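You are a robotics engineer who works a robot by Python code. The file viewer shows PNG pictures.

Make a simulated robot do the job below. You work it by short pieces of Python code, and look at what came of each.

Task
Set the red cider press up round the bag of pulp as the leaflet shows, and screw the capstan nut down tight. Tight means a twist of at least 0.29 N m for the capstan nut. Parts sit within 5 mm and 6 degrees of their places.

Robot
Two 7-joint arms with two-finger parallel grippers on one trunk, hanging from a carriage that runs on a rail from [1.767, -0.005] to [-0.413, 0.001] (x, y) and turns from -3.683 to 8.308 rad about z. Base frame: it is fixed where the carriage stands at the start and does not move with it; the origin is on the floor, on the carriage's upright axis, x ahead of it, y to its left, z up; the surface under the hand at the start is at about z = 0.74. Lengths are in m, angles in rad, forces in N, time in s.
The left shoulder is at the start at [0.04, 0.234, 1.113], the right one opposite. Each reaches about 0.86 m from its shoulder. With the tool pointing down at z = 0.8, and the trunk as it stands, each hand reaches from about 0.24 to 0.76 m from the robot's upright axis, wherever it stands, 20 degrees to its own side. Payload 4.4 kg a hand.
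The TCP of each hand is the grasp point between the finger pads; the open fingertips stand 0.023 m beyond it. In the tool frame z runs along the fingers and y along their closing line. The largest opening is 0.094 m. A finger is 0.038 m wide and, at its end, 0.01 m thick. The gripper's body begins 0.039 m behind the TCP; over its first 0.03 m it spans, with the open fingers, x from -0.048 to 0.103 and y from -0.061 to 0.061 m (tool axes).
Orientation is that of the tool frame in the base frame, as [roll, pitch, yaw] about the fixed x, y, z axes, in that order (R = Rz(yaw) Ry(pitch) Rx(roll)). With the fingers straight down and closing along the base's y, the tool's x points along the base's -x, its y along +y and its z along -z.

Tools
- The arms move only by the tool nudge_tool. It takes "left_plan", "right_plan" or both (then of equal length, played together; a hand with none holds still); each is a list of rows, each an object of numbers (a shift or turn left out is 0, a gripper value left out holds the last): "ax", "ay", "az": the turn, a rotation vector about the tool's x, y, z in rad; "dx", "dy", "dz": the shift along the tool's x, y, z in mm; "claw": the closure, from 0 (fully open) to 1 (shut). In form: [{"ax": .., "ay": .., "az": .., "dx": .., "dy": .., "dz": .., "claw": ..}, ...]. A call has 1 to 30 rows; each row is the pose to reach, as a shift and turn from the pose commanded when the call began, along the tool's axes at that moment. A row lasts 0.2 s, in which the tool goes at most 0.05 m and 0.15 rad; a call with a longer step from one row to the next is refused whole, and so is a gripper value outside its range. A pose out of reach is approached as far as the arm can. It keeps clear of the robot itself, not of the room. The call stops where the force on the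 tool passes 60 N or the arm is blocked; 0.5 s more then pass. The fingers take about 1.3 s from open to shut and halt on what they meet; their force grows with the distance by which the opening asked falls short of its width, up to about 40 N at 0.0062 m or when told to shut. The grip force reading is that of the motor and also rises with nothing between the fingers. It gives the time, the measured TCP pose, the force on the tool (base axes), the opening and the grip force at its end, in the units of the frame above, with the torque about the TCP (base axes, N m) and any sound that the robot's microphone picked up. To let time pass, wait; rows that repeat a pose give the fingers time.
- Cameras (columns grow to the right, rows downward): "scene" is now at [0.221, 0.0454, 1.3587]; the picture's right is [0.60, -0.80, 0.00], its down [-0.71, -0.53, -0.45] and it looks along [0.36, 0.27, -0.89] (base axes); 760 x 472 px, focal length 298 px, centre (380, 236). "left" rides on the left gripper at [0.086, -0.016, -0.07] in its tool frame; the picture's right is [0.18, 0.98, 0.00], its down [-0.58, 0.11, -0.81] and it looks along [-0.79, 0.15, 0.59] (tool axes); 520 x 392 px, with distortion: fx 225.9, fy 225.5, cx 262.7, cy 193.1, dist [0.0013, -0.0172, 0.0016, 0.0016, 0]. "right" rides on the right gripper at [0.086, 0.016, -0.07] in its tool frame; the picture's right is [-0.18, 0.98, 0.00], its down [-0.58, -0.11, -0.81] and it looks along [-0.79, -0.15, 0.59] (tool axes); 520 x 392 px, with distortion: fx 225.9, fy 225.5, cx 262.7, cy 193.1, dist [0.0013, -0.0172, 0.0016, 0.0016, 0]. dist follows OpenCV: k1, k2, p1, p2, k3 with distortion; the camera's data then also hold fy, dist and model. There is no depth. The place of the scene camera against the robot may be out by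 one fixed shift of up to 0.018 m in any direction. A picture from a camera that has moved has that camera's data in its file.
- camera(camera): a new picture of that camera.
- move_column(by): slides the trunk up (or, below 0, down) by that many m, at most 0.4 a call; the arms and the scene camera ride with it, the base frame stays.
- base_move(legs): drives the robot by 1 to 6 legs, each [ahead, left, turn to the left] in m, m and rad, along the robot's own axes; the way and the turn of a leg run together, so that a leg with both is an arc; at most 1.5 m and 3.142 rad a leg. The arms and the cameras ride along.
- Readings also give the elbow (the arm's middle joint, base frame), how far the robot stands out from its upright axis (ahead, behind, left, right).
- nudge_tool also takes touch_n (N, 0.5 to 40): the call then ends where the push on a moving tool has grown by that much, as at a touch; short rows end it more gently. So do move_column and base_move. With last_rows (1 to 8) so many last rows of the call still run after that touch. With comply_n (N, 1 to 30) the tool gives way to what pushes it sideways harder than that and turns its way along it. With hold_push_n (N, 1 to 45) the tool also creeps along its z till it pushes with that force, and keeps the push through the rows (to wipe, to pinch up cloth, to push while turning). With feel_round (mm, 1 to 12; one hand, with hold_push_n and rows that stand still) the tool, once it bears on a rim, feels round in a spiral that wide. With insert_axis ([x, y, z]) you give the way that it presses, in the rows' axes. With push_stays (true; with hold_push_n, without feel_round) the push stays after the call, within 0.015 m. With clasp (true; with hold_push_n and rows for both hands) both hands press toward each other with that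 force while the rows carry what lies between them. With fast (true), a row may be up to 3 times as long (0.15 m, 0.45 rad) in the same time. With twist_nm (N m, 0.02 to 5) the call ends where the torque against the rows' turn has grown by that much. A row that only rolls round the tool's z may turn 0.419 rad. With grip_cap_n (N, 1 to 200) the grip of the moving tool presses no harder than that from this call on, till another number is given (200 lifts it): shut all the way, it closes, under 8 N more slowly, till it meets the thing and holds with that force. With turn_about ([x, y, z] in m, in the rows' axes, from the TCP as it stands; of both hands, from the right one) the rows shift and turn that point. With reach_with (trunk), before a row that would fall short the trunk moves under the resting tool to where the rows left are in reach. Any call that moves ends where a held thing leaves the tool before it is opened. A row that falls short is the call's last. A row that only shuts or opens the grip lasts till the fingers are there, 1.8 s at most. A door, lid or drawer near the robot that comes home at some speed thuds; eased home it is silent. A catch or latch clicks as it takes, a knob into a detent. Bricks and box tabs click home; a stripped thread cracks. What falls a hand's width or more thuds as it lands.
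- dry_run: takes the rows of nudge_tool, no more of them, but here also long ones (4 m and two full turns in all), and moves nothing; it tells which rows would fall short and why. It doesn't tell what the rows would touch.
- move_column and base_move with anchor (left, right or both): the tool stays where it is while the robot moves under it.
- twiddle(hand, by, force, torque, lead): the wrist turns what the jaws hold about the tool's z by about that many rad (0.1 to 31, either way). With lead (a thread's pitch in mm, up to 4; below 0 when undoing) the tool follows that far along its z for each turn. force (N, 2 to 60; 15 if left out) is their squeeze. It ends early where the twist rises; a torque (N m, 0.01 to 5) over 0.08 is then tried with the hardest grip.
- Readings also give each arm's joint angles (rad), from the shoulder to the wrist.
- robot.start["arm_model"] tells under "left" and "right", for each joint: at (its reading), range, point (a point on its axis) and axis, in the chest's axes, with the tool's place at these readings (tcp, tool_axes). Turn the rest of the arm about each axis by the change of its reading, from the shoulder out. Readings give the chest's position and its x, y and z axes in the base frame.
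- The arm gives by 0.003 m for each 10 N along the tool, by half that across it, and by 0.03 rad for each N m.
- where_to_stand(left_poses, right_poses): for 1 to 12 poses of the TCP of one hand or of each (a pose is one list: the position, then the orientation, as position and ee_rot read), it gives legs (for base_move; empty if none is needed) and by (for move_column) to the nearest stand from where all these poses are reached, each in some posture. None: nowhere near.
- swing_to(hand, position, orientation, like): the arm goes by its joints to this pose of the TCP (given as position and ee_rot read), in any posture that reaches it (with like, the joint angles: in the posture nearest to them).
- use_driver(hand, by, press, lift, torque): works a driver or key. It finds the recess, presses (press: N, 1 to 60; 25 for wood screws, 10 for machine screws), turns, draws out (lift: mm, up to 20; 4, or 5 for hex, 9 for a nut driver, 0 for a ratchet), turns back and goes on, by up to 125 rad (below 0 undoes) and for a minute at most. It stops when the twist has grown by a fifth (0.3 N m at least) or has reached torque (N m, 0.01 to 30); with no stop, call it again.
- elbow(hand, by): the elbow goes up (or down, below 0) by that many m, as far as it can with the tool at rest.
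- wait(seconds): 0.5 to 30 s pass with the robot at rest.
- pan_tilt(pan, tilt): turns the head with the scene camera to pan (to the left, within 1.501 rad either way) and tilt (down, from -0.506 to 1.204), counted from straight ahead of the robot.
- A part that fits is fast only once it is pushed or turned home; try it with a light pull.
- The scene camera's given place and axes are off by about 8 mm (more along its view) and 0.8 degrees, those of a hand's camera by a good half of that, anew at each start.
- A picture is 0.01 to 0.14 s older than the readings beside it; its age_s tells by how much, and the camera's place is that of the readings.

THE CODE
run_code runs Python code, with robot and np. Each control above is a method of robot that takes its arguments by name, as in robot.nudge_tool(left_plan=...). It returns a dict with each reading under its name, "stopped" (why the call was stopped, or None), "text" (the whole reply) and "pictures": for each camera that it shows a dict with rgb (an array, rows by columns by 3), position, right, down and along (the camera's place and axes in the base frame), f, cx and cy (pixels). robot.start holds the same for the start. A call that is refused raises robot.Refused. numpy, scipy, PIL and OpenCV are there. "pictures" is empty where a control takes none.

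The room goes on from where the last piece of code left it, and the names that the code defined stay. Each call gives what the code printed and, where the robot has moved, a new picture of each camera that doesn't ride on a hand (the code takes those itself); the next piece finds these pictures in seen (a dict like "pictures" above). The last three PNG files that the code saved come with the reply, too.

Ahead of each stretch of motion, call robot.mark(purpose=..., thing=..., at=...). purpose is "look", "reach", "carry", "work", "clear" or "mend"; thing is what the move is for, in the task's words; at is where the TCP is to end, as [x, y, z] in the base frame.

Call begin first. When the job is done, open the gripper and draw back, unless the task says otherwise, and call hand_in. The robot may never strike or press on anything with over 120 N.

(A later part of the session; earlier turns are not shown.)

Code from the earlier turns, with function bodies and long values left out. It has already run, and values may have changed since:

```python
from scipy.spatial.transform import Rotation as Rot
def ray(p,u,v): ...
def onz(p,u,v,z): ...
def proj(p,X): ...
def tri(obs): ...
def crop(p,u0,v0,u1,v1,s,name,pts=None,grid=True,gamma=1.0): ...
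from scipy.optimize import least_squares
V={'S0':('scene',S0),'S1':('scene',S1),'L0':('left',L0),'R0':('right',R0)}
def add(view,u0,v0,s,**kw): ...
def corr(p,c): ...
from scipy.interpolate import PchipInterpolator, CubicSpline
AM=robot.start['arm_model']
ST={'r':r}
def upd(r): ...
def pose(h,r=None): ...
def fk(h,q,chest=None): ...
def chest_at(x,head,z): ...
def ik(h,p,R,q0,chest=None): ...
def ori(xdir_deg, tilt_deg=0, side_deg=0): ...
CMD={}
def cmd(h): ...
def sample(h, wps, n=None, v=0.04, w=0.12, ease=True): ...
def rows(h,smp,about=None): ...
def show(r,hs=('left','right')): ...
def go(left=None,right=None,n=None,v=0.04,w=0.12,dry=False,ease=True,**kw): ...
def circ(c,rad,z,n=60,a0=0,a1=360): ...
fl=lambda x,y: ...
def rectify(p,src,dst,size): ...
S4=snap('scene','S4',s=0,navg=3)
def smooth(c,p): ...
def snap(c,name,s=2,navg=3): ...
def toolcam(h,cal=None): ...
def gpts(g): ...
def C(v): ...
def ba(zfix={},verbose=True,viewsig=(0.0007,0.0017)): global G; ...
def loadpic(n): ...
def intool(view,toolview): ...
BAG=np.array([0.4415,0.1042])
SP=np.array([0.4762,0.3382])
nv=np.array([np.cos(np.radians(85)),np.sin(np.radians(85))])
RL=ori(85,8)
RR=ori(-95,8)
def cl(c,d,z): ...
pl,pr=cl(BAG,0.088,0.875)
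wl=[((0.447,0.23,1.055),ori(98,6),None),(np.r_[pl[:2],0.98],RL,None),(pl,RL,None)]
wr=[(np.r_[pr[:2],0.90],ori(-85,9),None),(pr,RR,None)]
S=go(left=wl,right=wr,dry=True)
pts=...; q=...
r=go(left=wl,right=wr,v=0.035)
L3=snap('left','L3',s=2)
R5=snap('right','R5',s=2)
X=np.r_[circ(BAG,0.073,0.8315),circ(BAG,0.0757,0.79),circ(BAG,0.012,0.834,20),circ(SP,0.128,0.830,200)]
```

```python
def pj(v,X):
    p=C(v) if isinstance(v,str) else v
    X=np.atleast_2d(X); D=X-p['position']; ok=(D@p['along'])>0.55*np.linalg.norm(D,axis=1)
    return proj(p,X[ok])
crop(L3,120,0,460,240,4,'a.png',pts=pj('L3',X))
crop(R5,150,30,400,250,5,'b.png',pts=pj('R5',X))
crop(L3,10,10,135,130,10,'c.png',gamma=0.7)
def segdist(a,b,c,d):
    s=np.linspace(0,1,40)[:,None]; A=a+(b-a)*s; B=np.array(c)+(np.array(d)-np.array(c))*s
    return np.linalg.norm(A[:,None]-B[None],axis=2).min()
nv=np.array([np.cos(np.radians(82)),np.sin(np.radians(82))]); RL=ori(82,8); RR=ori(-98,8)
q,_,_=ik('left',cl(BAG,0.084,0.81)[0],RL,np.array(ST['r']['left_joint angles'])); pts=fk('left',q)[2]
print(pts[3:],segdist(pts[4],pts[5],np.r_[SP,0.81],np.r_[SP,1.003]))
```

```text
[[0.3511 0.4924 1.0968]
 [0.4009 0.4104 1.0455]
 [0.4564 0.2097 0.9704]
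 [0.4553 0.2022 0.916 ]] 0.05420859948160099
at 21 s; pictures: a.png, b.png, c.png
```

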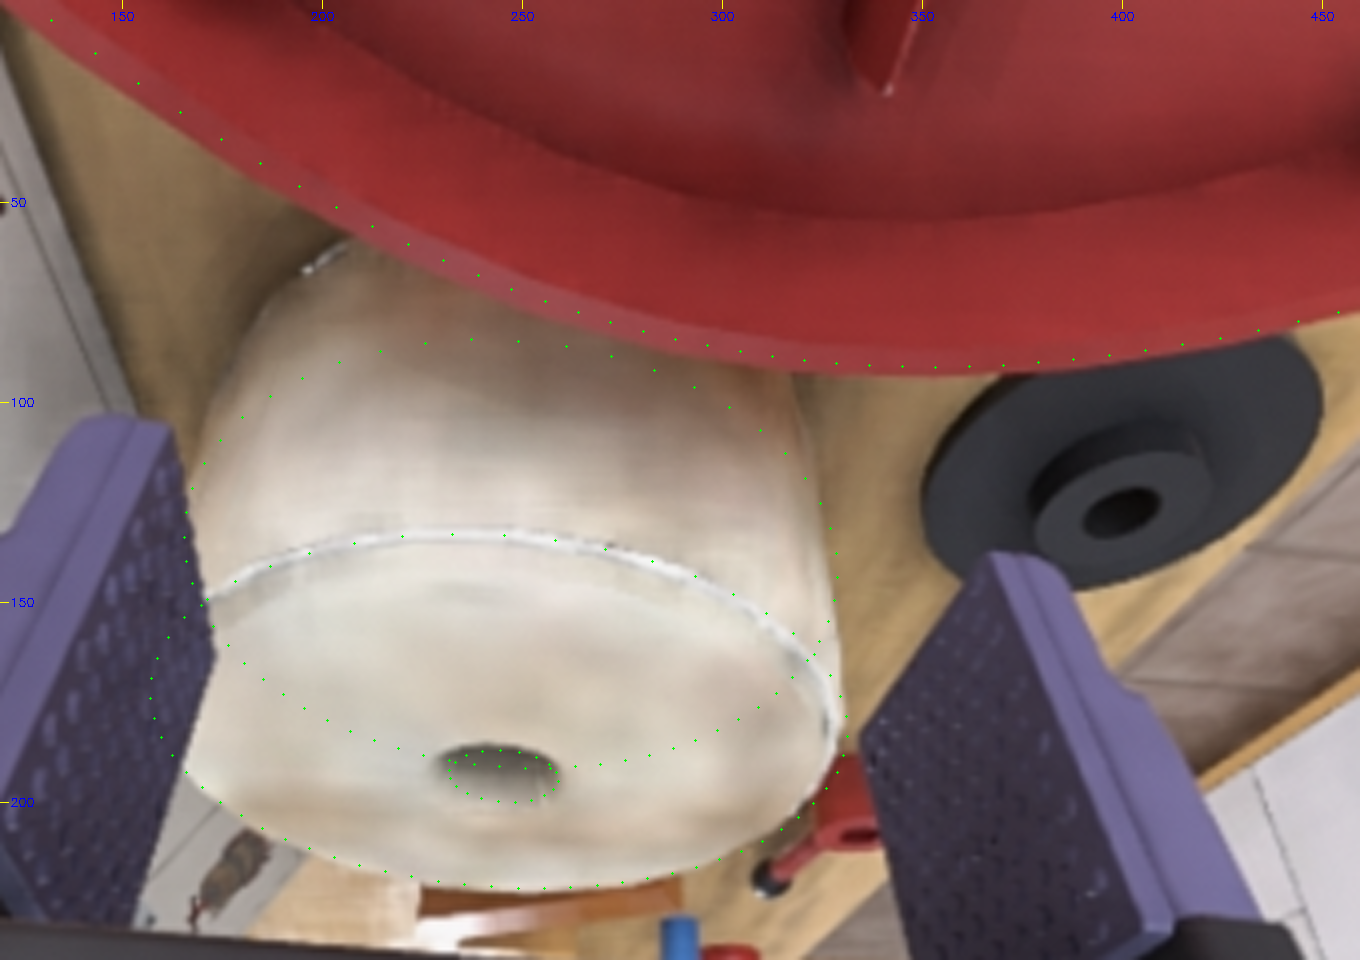

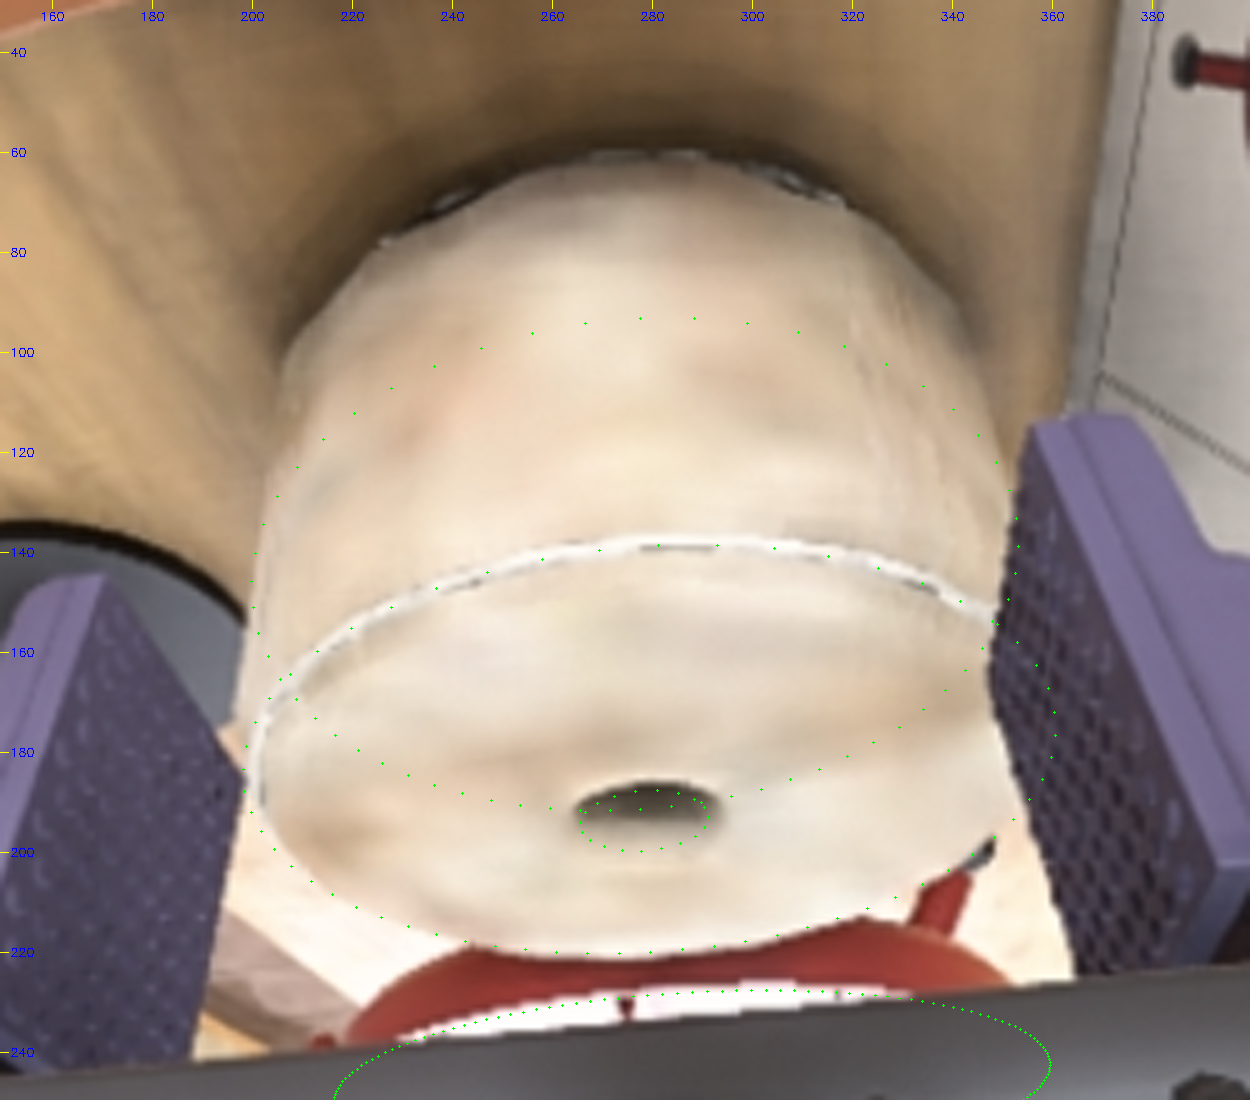

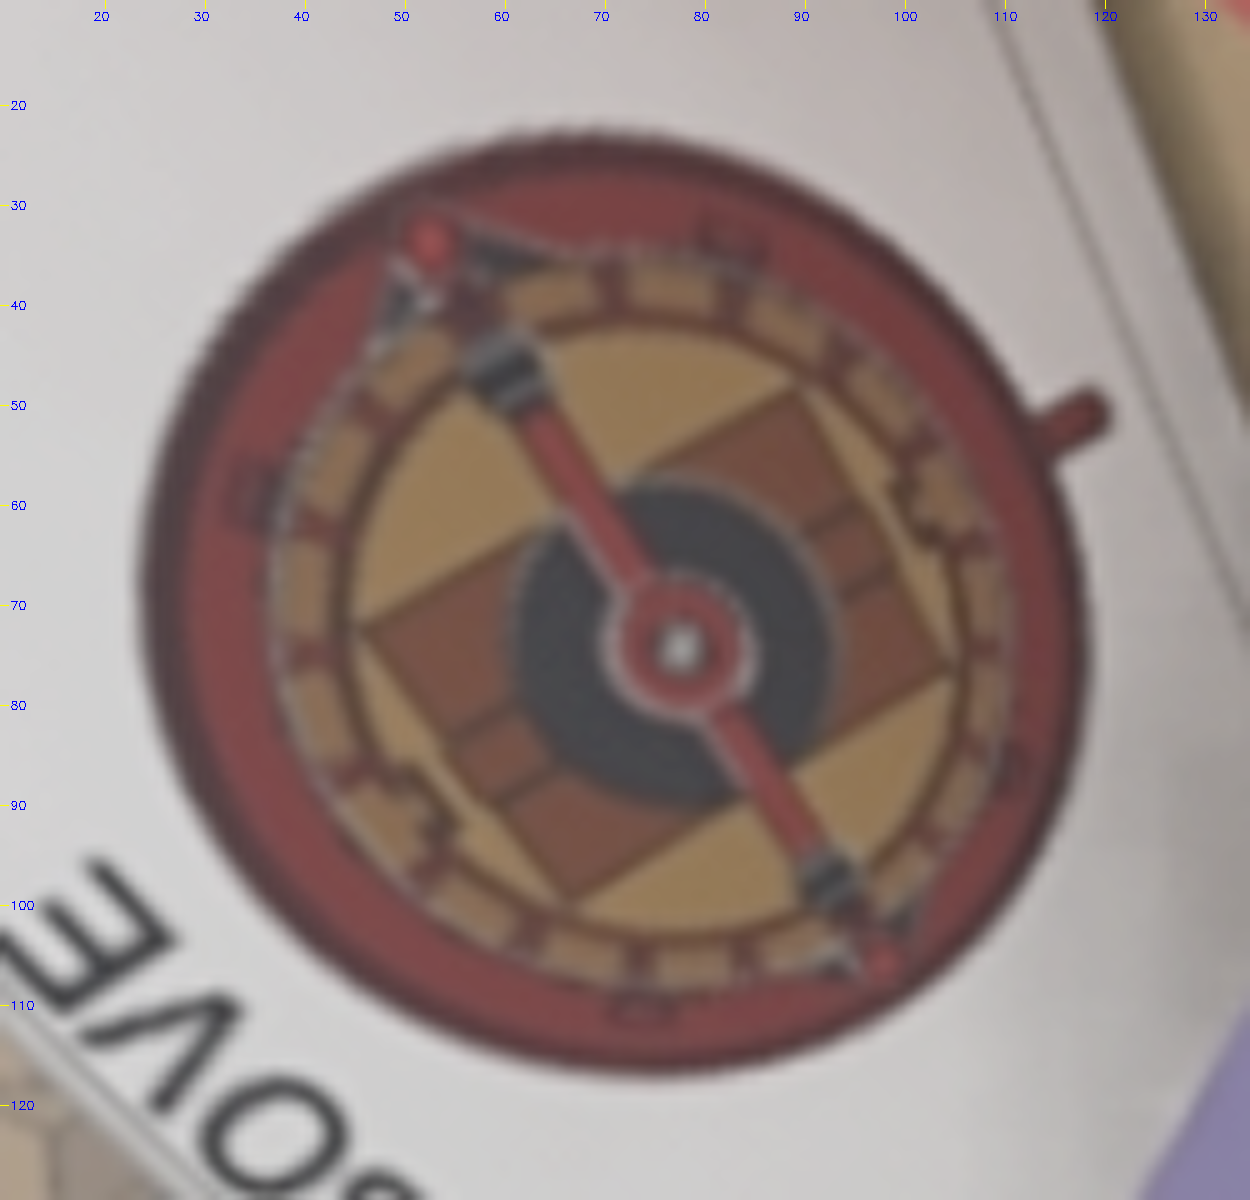

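```python
def ik_elb(h,p,R,q0,ez,chest=None):
    lo,hi=np.array(AM[h]['range']).T; q0=np.clip(q0,lo+1e-3,hi-1e-3)
    def f(q):
        t,Rt,pts,_=fk(h,q,chest)
        return np.r_[(t-p)*100,Rot.from_matrix(R.as_matrix().T@Rt).as_rotvec()*30,(pts[3,2]-ez)*10,(q-q0)*0.01]
    return least_squares(f,q0,bounds=(lo,hi)).x
q0=np.array(ST['r']['left_joint angles'])
for ang in (82,86,90):
  for tilt in (8,3):
    nv=np.array([np.cos(np.radians(ang)),np.sin(np.radians(ang))]); out=[]
    for ez in (1.02,1.06,1.10,1.14,1.18):
        q=ik_elb('left',cl(BAG,0.083,0.816)[0],ori(ang,tilt),q0,ez); pts=fk('left',q)[2]
        out.append(round(segdist(pts[4],pts[5],np.r_[SP,0.81],np.r_[SP,1.003]),3))
    print(ang,tilt,out)
crop(seen['scene'],180,60,440,320,5,'a.png',pts=pj('S4',np.r_[np.linspace(fk('left',q0)[2][4],fk('left',q0)[2][5],8)]))
```

```text
82 8 [np.float64(0.075), np.float64(0.064), np.float64(0.055), np.float64(0.054), np.float64(0.061)]
82 3 [np.float64(0.078), np.float64(0.065), np.float64(0.057), np.float64(0.058), np.float64(0.068)]
86 8 [np.float64(0.08), np.float64(0.069), np.float64(0.06), np.float64(0.057), np.float64(0.063)]
86 3 [np.float64(0.083), np.float64(0.07), np.float64(0.061), np.float64(0.06), np.float64(0.07)]
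90 8 [np.float64(0.086), np.float64(0.074), np.float64(0.065), np.float64(0.061), np.float64(0.065)]
90 3 [np.float64(0.087), np.float64(0.074), np.float64(0.064), np.float64(0.063), np.float64(0.071)]
at 21 s; pictures: a.png
```

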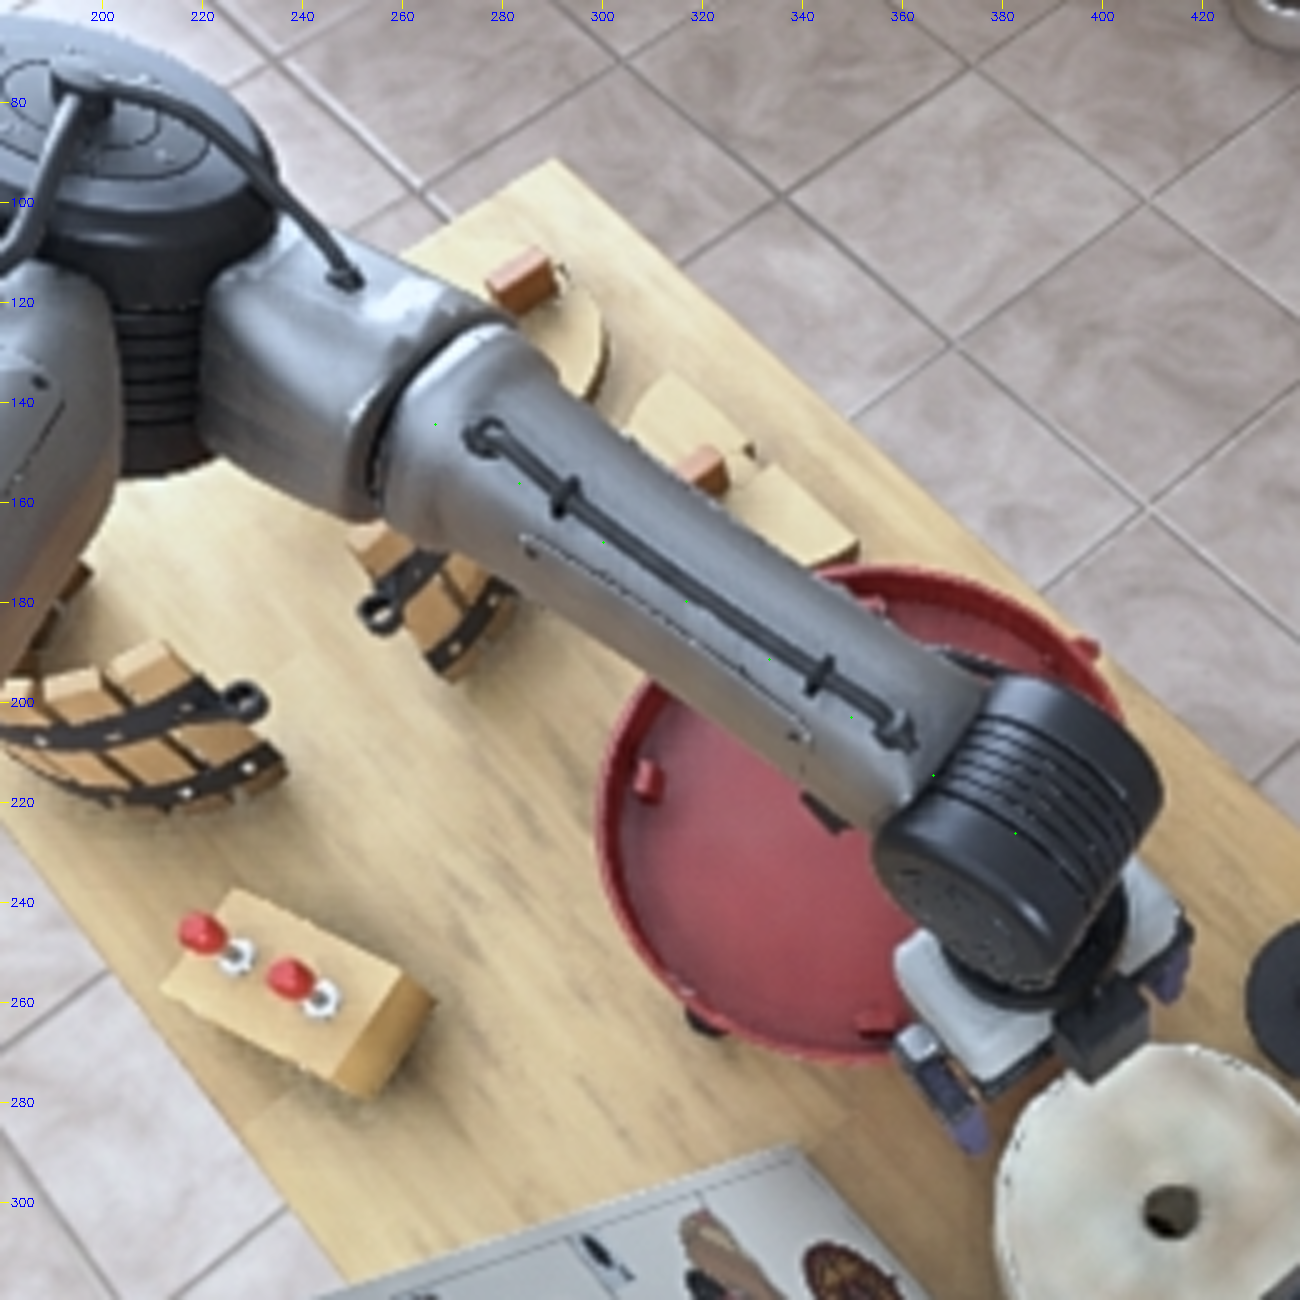

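```python
nv=np.array([np.cos(np.radians(85)),np.sin(np.radians(85))]); RL=ori(85,5.5); RR=ori(-95,5.5)
pl,pr=cl(BAG,0.0838,0.816)
r=go(left=[(pl,RL,None)],right=[(pr,RR,None)],n=6,touch_n=8)
if not r['stopped']:
    robot.mark(purpose="work",thing="bag of pulp",at=list(cl(BAG,0.079,0.816)[1]))
    mid=(pose('left')[0]+pose('right')[0])/2
    ta=pose('right')[1].inv().apply(mid-pose('right')[0])
    r=upd(robot.nudge_tool(left_plan=[{'dx':0}]*6,right_plan=[{'dx':0}]*6,clasp=True,hold_push_n=18,turn_about=[float(x) for x in ta])); show(r); CMD.clear()
L4=snap('left','L4',s=2); R6=snap('right','R6',s=2)
```

```text
t 23.9 stopped: None | chest [0.1209, -0.0011, 1.2335] [0.1186, 0.0001, 0.203]
  left [0.4495 0.1874 0.8158] xdir 84.8 z [-0.004 -0.097 -0.995] F [-0.8, 1.0, -0.6] T [-0.01, 0.03, -0.02] gap 0.094 0.1 
     q [1.166, 0.637, -1.897, 2.026, 1.03, -1.147, -0.335] elb [0.3572, 0.4911, 1.0994]
  right [0.4325 0.0198 0.8174] xdir -94.9 z [ 0.01   0.095 -0.995] F [0.6, 1.2, -0.1] T [0.01, -0.02, -0.01] gap 0.0938 0.1 
     q [1.18, 0.426, -1.993, 2.091, 0.892, -1.206, 0.576] elb [0.547, -0.2829, 1.0865]
   ["left joints allow a turn about the tool's z of: [2.967, -4.363]", "right joints allow a turn about the tool's z of: [3.84, -4.014]"]
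t 25.3 stopped: None | chest [0.1209, -0.0008, 1.2335] [0.1186, 0.0001, 0.203]
  left [0.4491 0.1838 0.8173] xdir 83.4 z [-0.01  -0.078 -0.997] F [0.0, 17.3, 1.8] T [0.34, 0.08, -0.83] gap 0.094 0.0 
     q [1.169, 0.616, -1.901, 2.025, 1.031, -1.171, -0.342] elb [0.3586, 0.4866, 1.0971]
  right [0.4339 0.0243 0.8169] xdir -94.8 z [ 0.006  0.083 -0.997] F [-2.3, -17.0, 4.4] T [-0.23, 0.01, 0.13] gap 0.0938 0.2 
     q [1.182, 0.407, -1.988, 2.075, 0.911, -1.218, 0.569] elb [0.5505, -0.2746, 1.0891]
   ["left joints allow a turn about the tool's z of: [2.967, -4.363]", "right joints allow a turn about the tool's z of: [3.84, -4.014]"]
at 25 s; pictures: scene, L4.png, R6.png
```

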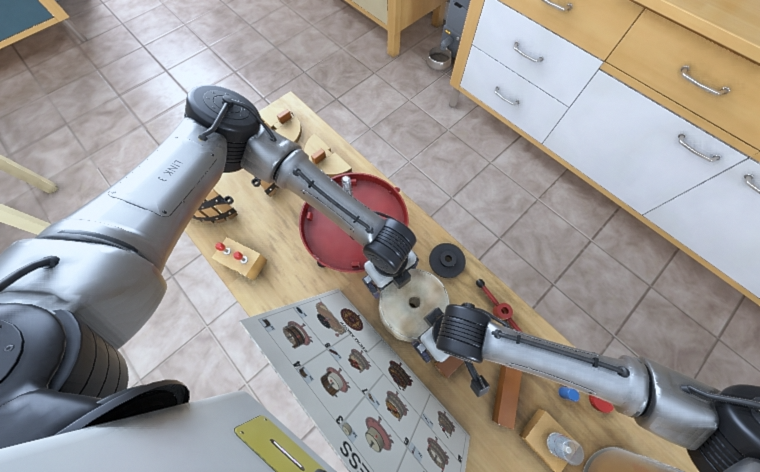

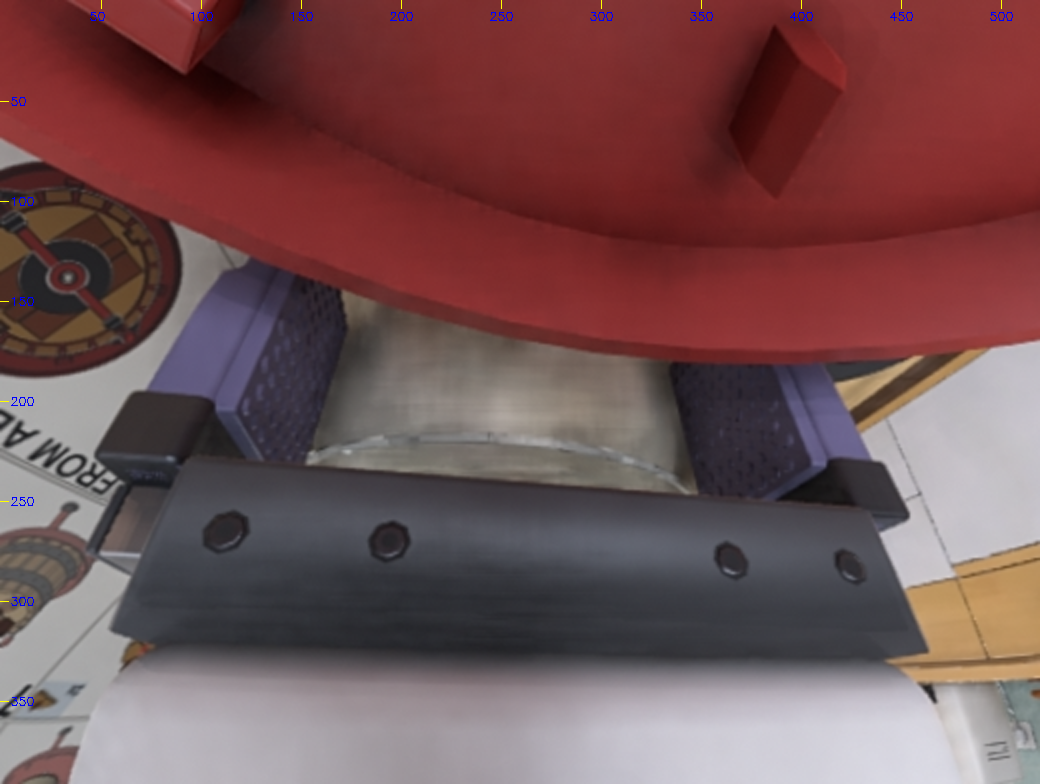

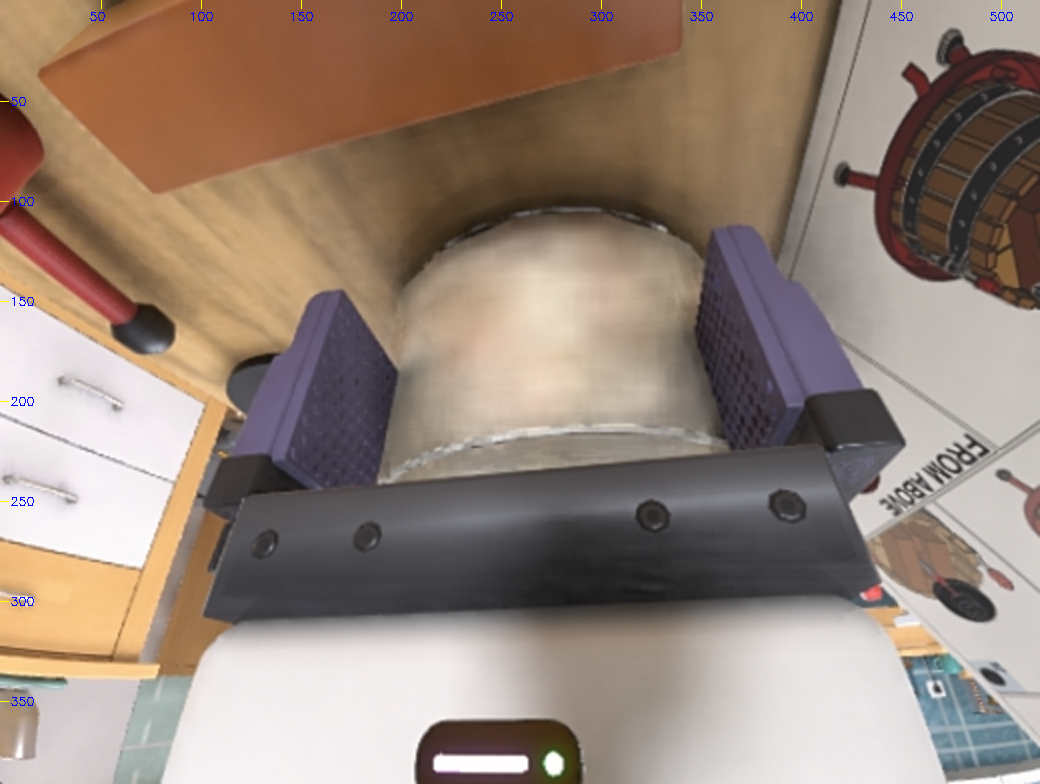

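```python
def clasp_rows(ds,force=20,**kw):
    mid=(pose('left')[0]+pose('right')[0])/2
    ta=RR.inv().apply(mid-pose('right')[0])
    pl={}
    for h,R in (('left',RL),('right',RR)):
        pl[h+'_plan']=[dict(zip(('dx','dy','dz'),map(float,R.inv().apply(d)*1000))) for d in ds]
    r=upd(robot.nudge_tool(**pl,clasp=True,hold_push_n=force,turn_about=[float(x) for x in ta],**kw)); show(r); CMD.clear()
    print('mid',(pose('left')[0]+pose('right')[0])/2,'sumF',np.add(r['left_ft_force'],r['right_ft_force']))
    return r
robot.mark(purpose="carry",thing="bag of pulp",at=[0.469,0.259,0.887])
r=clasp_rows([np.array([0,0,z]) for z in (0.002,0.008,0.018,0.03,0.042,0.05)],force=20)
L5=snap('left','L5',s=2); R7=snap('right','R7',s=2)
```

```text
t 27.0 stopped: None | chest [0.1205, -0.0012, 1.2334] [0.1186, 0.0001, 0.203]
  left [0.448  0.1823 0.8637] xdir 83.6 z [-0.006 -0.07  -0.998] F [-2.1, 20.9, -7.6] T [0.56, -0.18, -0.86] gap 0.094 0.3 
     q [1.237, 0.641, -1.859, 2.122, 1.094, -1.25, -0.307] elb [0.3627, 0.494, 1.1176]
  right [0.434  0.0239 0.8617] xdir -94.6 z [ 0.004  0.065 -0.998] F [2.3, -20.2, -7.9] T [-0.63, 0.18, 0.23] gap 0.0938 0.3 
     q [1.251, 0.415, -1.936, 2.159, 1.005, -1.293, 0.583] elb [0.5594, -0.2756, 1.1114]
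   ["left joints allow a turn about the tool's z of: [2.967, -3.84]", "right joints allow a turn about the tool's z of: [3.142, -4.189]"]
mid [0.441  0.1031 0.8627] sumF [  0.2   0.7 -15.5]
at 27 s; pictures: scene, L5.png, R7.png
```

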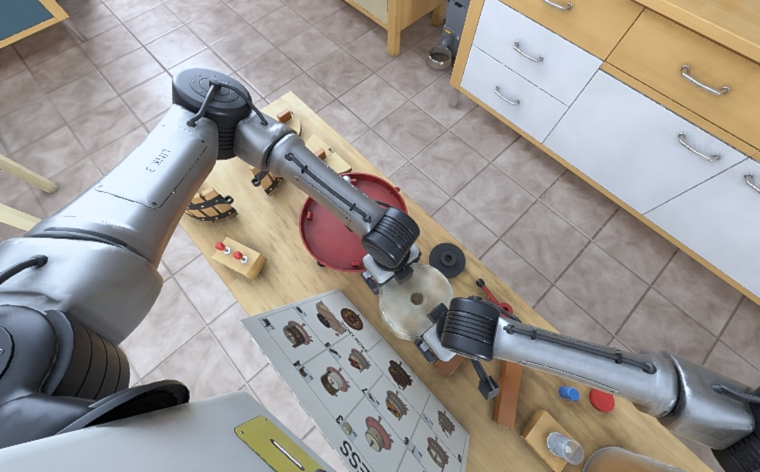

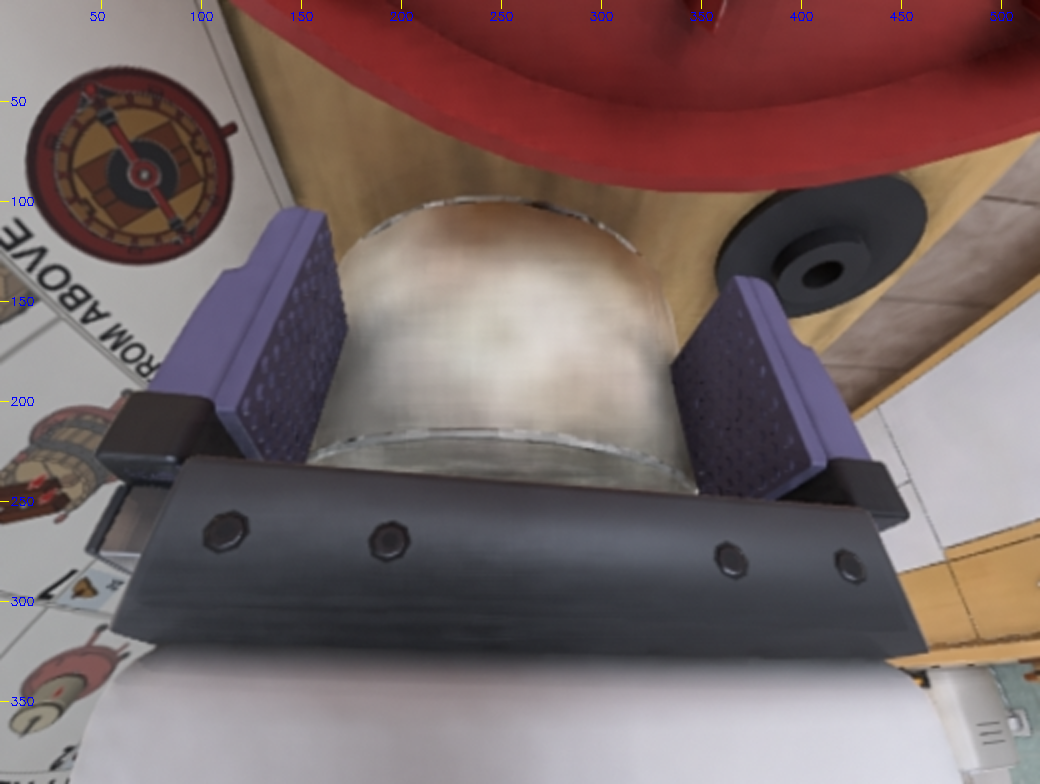

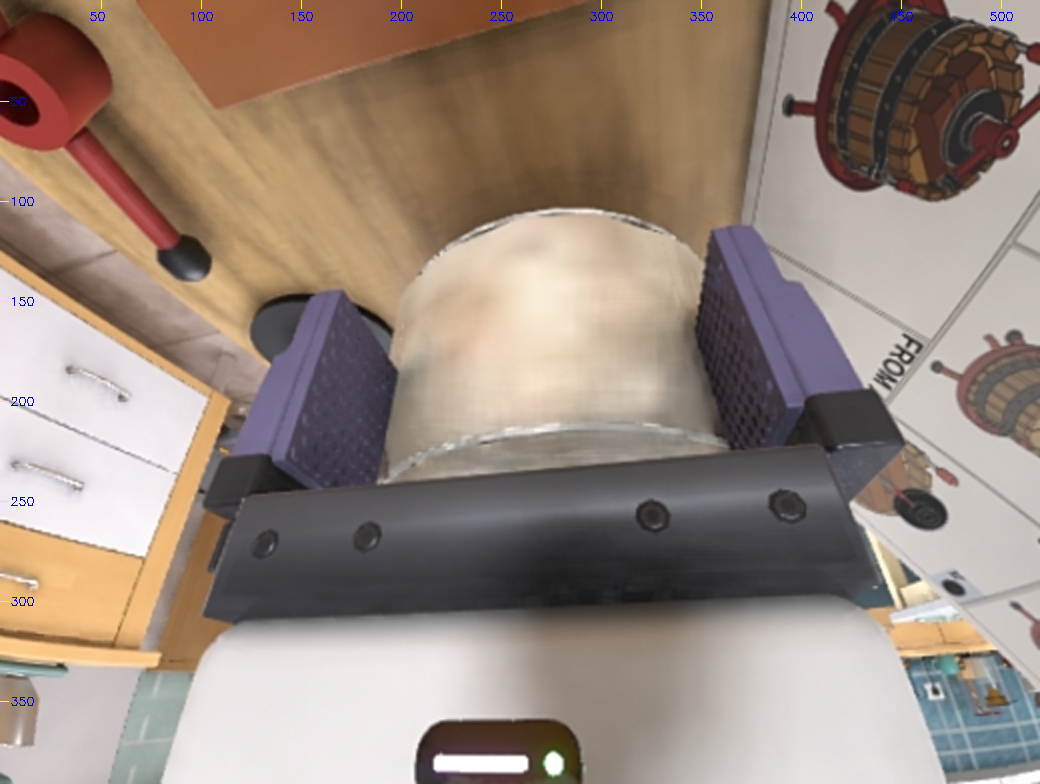

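```python
def curve(pts,v=0.03,n=None):
    pts=np.array([np.zeros(3)]+list(pts),float); s=np.r_[0,np.cumsum(np.linalg.norm(np.diff(pts,axis=0),axis=1))]
    n=n or int(np.ceil(s[-1]/v))+3
    sp=np.ones(n); sp[0]=sp[-1]=0.25; sp[1]=sp[-2]=0.55; sp[2]=sp[-3]=0.85
    return list(PchipInterpolator(s,pts)(np.cumsum(sp)/sp.sum()*s[-1]))
mid=(pose('left')[0]+pose('right')[0])/2
D=np.r_[SP,1.094]-mid
ds=curve([(0.001,0.005,0.11),(0.009,0.06,0.215),(0.022,0.15,D[2]+0.008),D])
pl={h+'_plan':[dict(zip(('dx','dy','dz'),map(float,R.inv().apply(d)*1000))) for d in ds] for h,R in (('left',RL),('right',RR))}
t=robot.dry_run(**pl)['text']; print(len(ds),t)
if 'every row is in reach' in t:
    r=clasp_rows(ds,force=27)
    L6=snap('left','L6',s=2); R8=snap('right','R8',s=2); S5=snap('scene','S5',s=0)
    crop(S5,200,80,520,330,4,'a.png')
```

```text
17 every row is in reach
t 30.9 stopped: None | chest [0.121, -0.001, 1.2335] [0.1186, 0.0001, 0.203]
  left [0.4813 0.3952 1.0981] xdir 84.9 z [-0.007 -0.1   -0.995] F [0.0, 0.0, -0.1] T [0.0, -0.03, 0.03] gap 0.094 0.2 
     q [1.573, 1.169, -1.496, 2.08, 1.688, -1.578, -0.949] elb [0.2165, 0.6002, 1.237]
  right [0.4716 0.2826 1.0972] xdir -94.8 z [ 0.009  0.093 -0.996] F [0.0, 0.5, 0.3] T [-0.04, -0.01, 0.03] gap 0.0938 0.2 
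     q [1.599, -0.182, -1.527, 1.504, 1.557, -1.525, 0.408] elb [0.5443, -0.0508, 1.2442]
   ["left joints allow a turn about the tool's z of: [1.92, -2.618]", "right joints allow a turn about the tool's z of: [2.618, -2.967]", 'heard: thud']
mid [0.4765 0.3389 1.0977] sumF [0.  0.5 0.2]
at 31 s; pictures: scene, L6.png, R8.png, a.png
```

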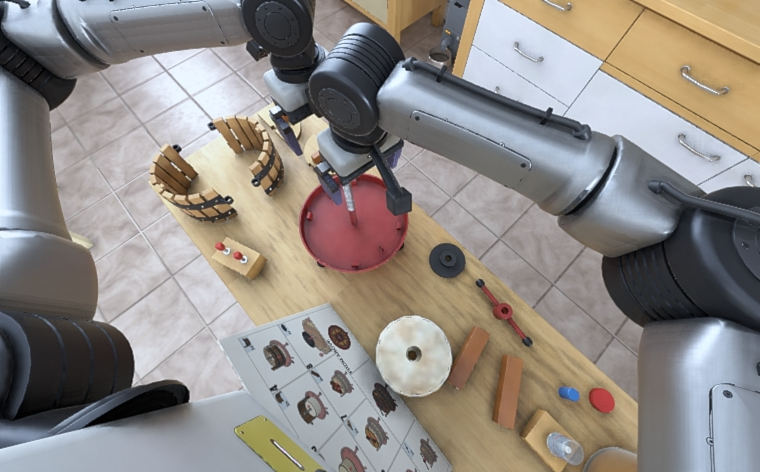

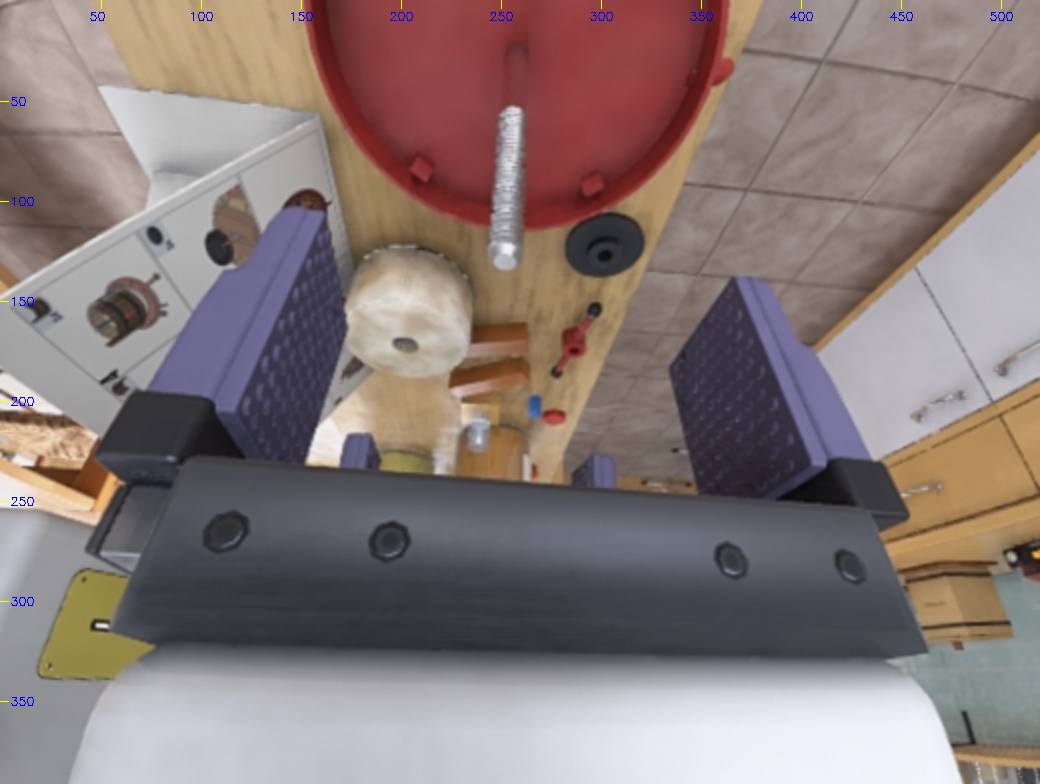

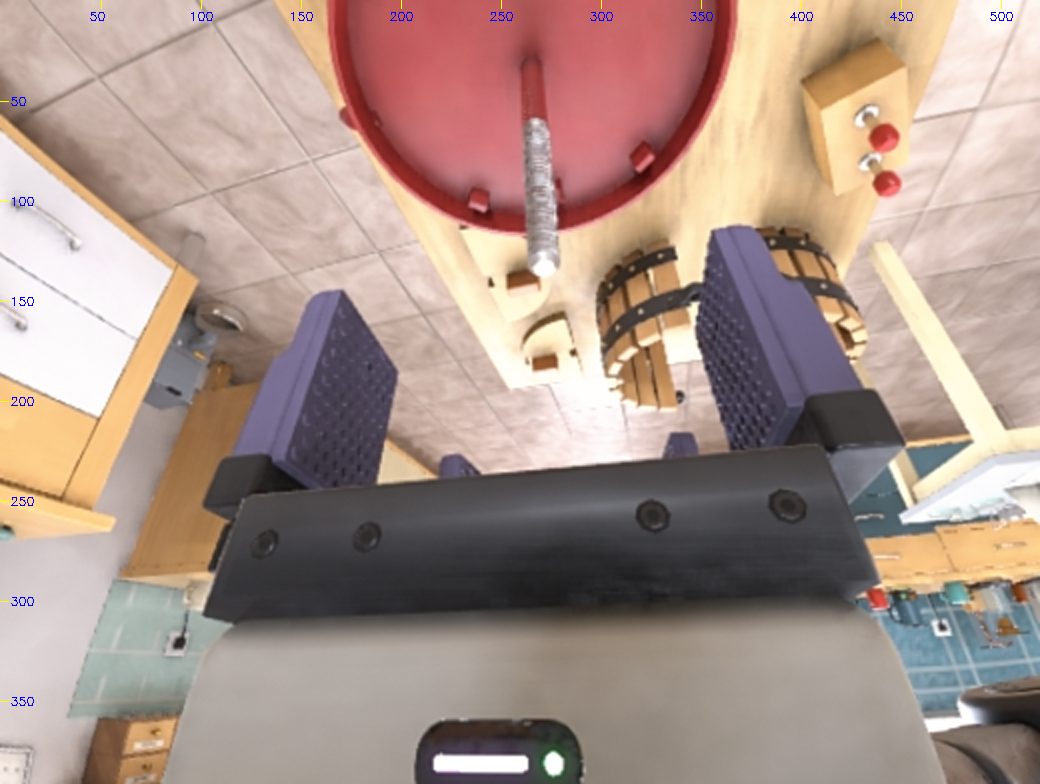

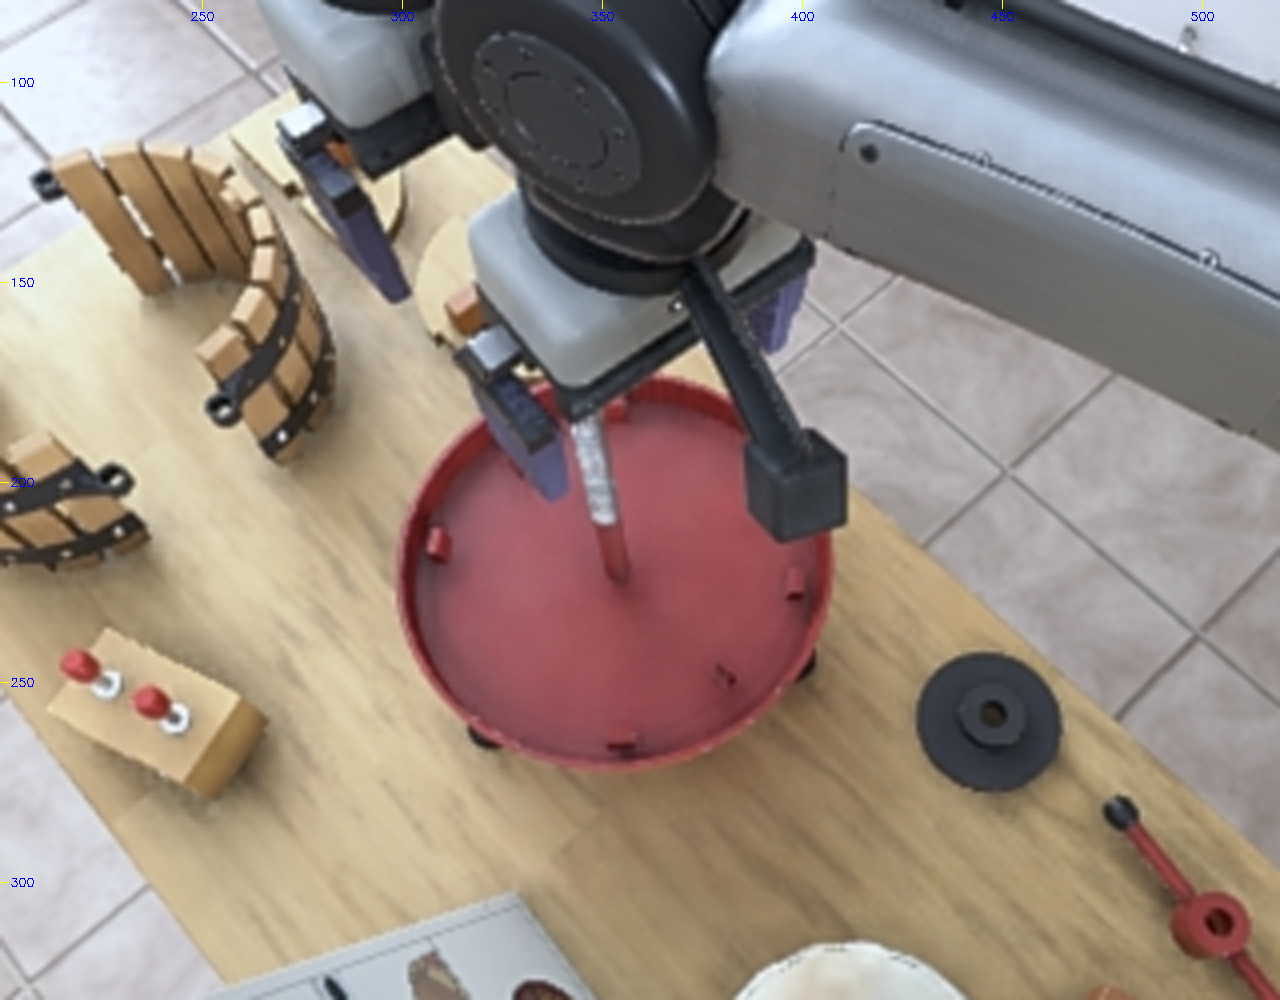

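```python
crop(S5,200,280,560,472,4,'a.png')
crop(S4,200,280,560,472,4,'b.png')
crop(L6,0,20,300,260,5,'c.png',gamma=0.8)
for n,(a,b,z) in dict(top=((240.5,321),(220,338),1.005),bot=((338.5,289),(328,303),0.755)).items():
    print(n,onz(C('S4'),*a,z),onz(C('S5'),*b,z))
print('bag',onz(C('S5'),412,353,0.834))
```

```text
top [0.1986 0.2562 1.005 ] [0.1632 0.2563 1.005 ]
bot [0.3465 0.2527 0.755 ] [0.3068 0.2442 0.755 ]
bag [0.3668 0.0357 0.834 ]
at 31 s; pictures: a.png, b.png, c.png
```

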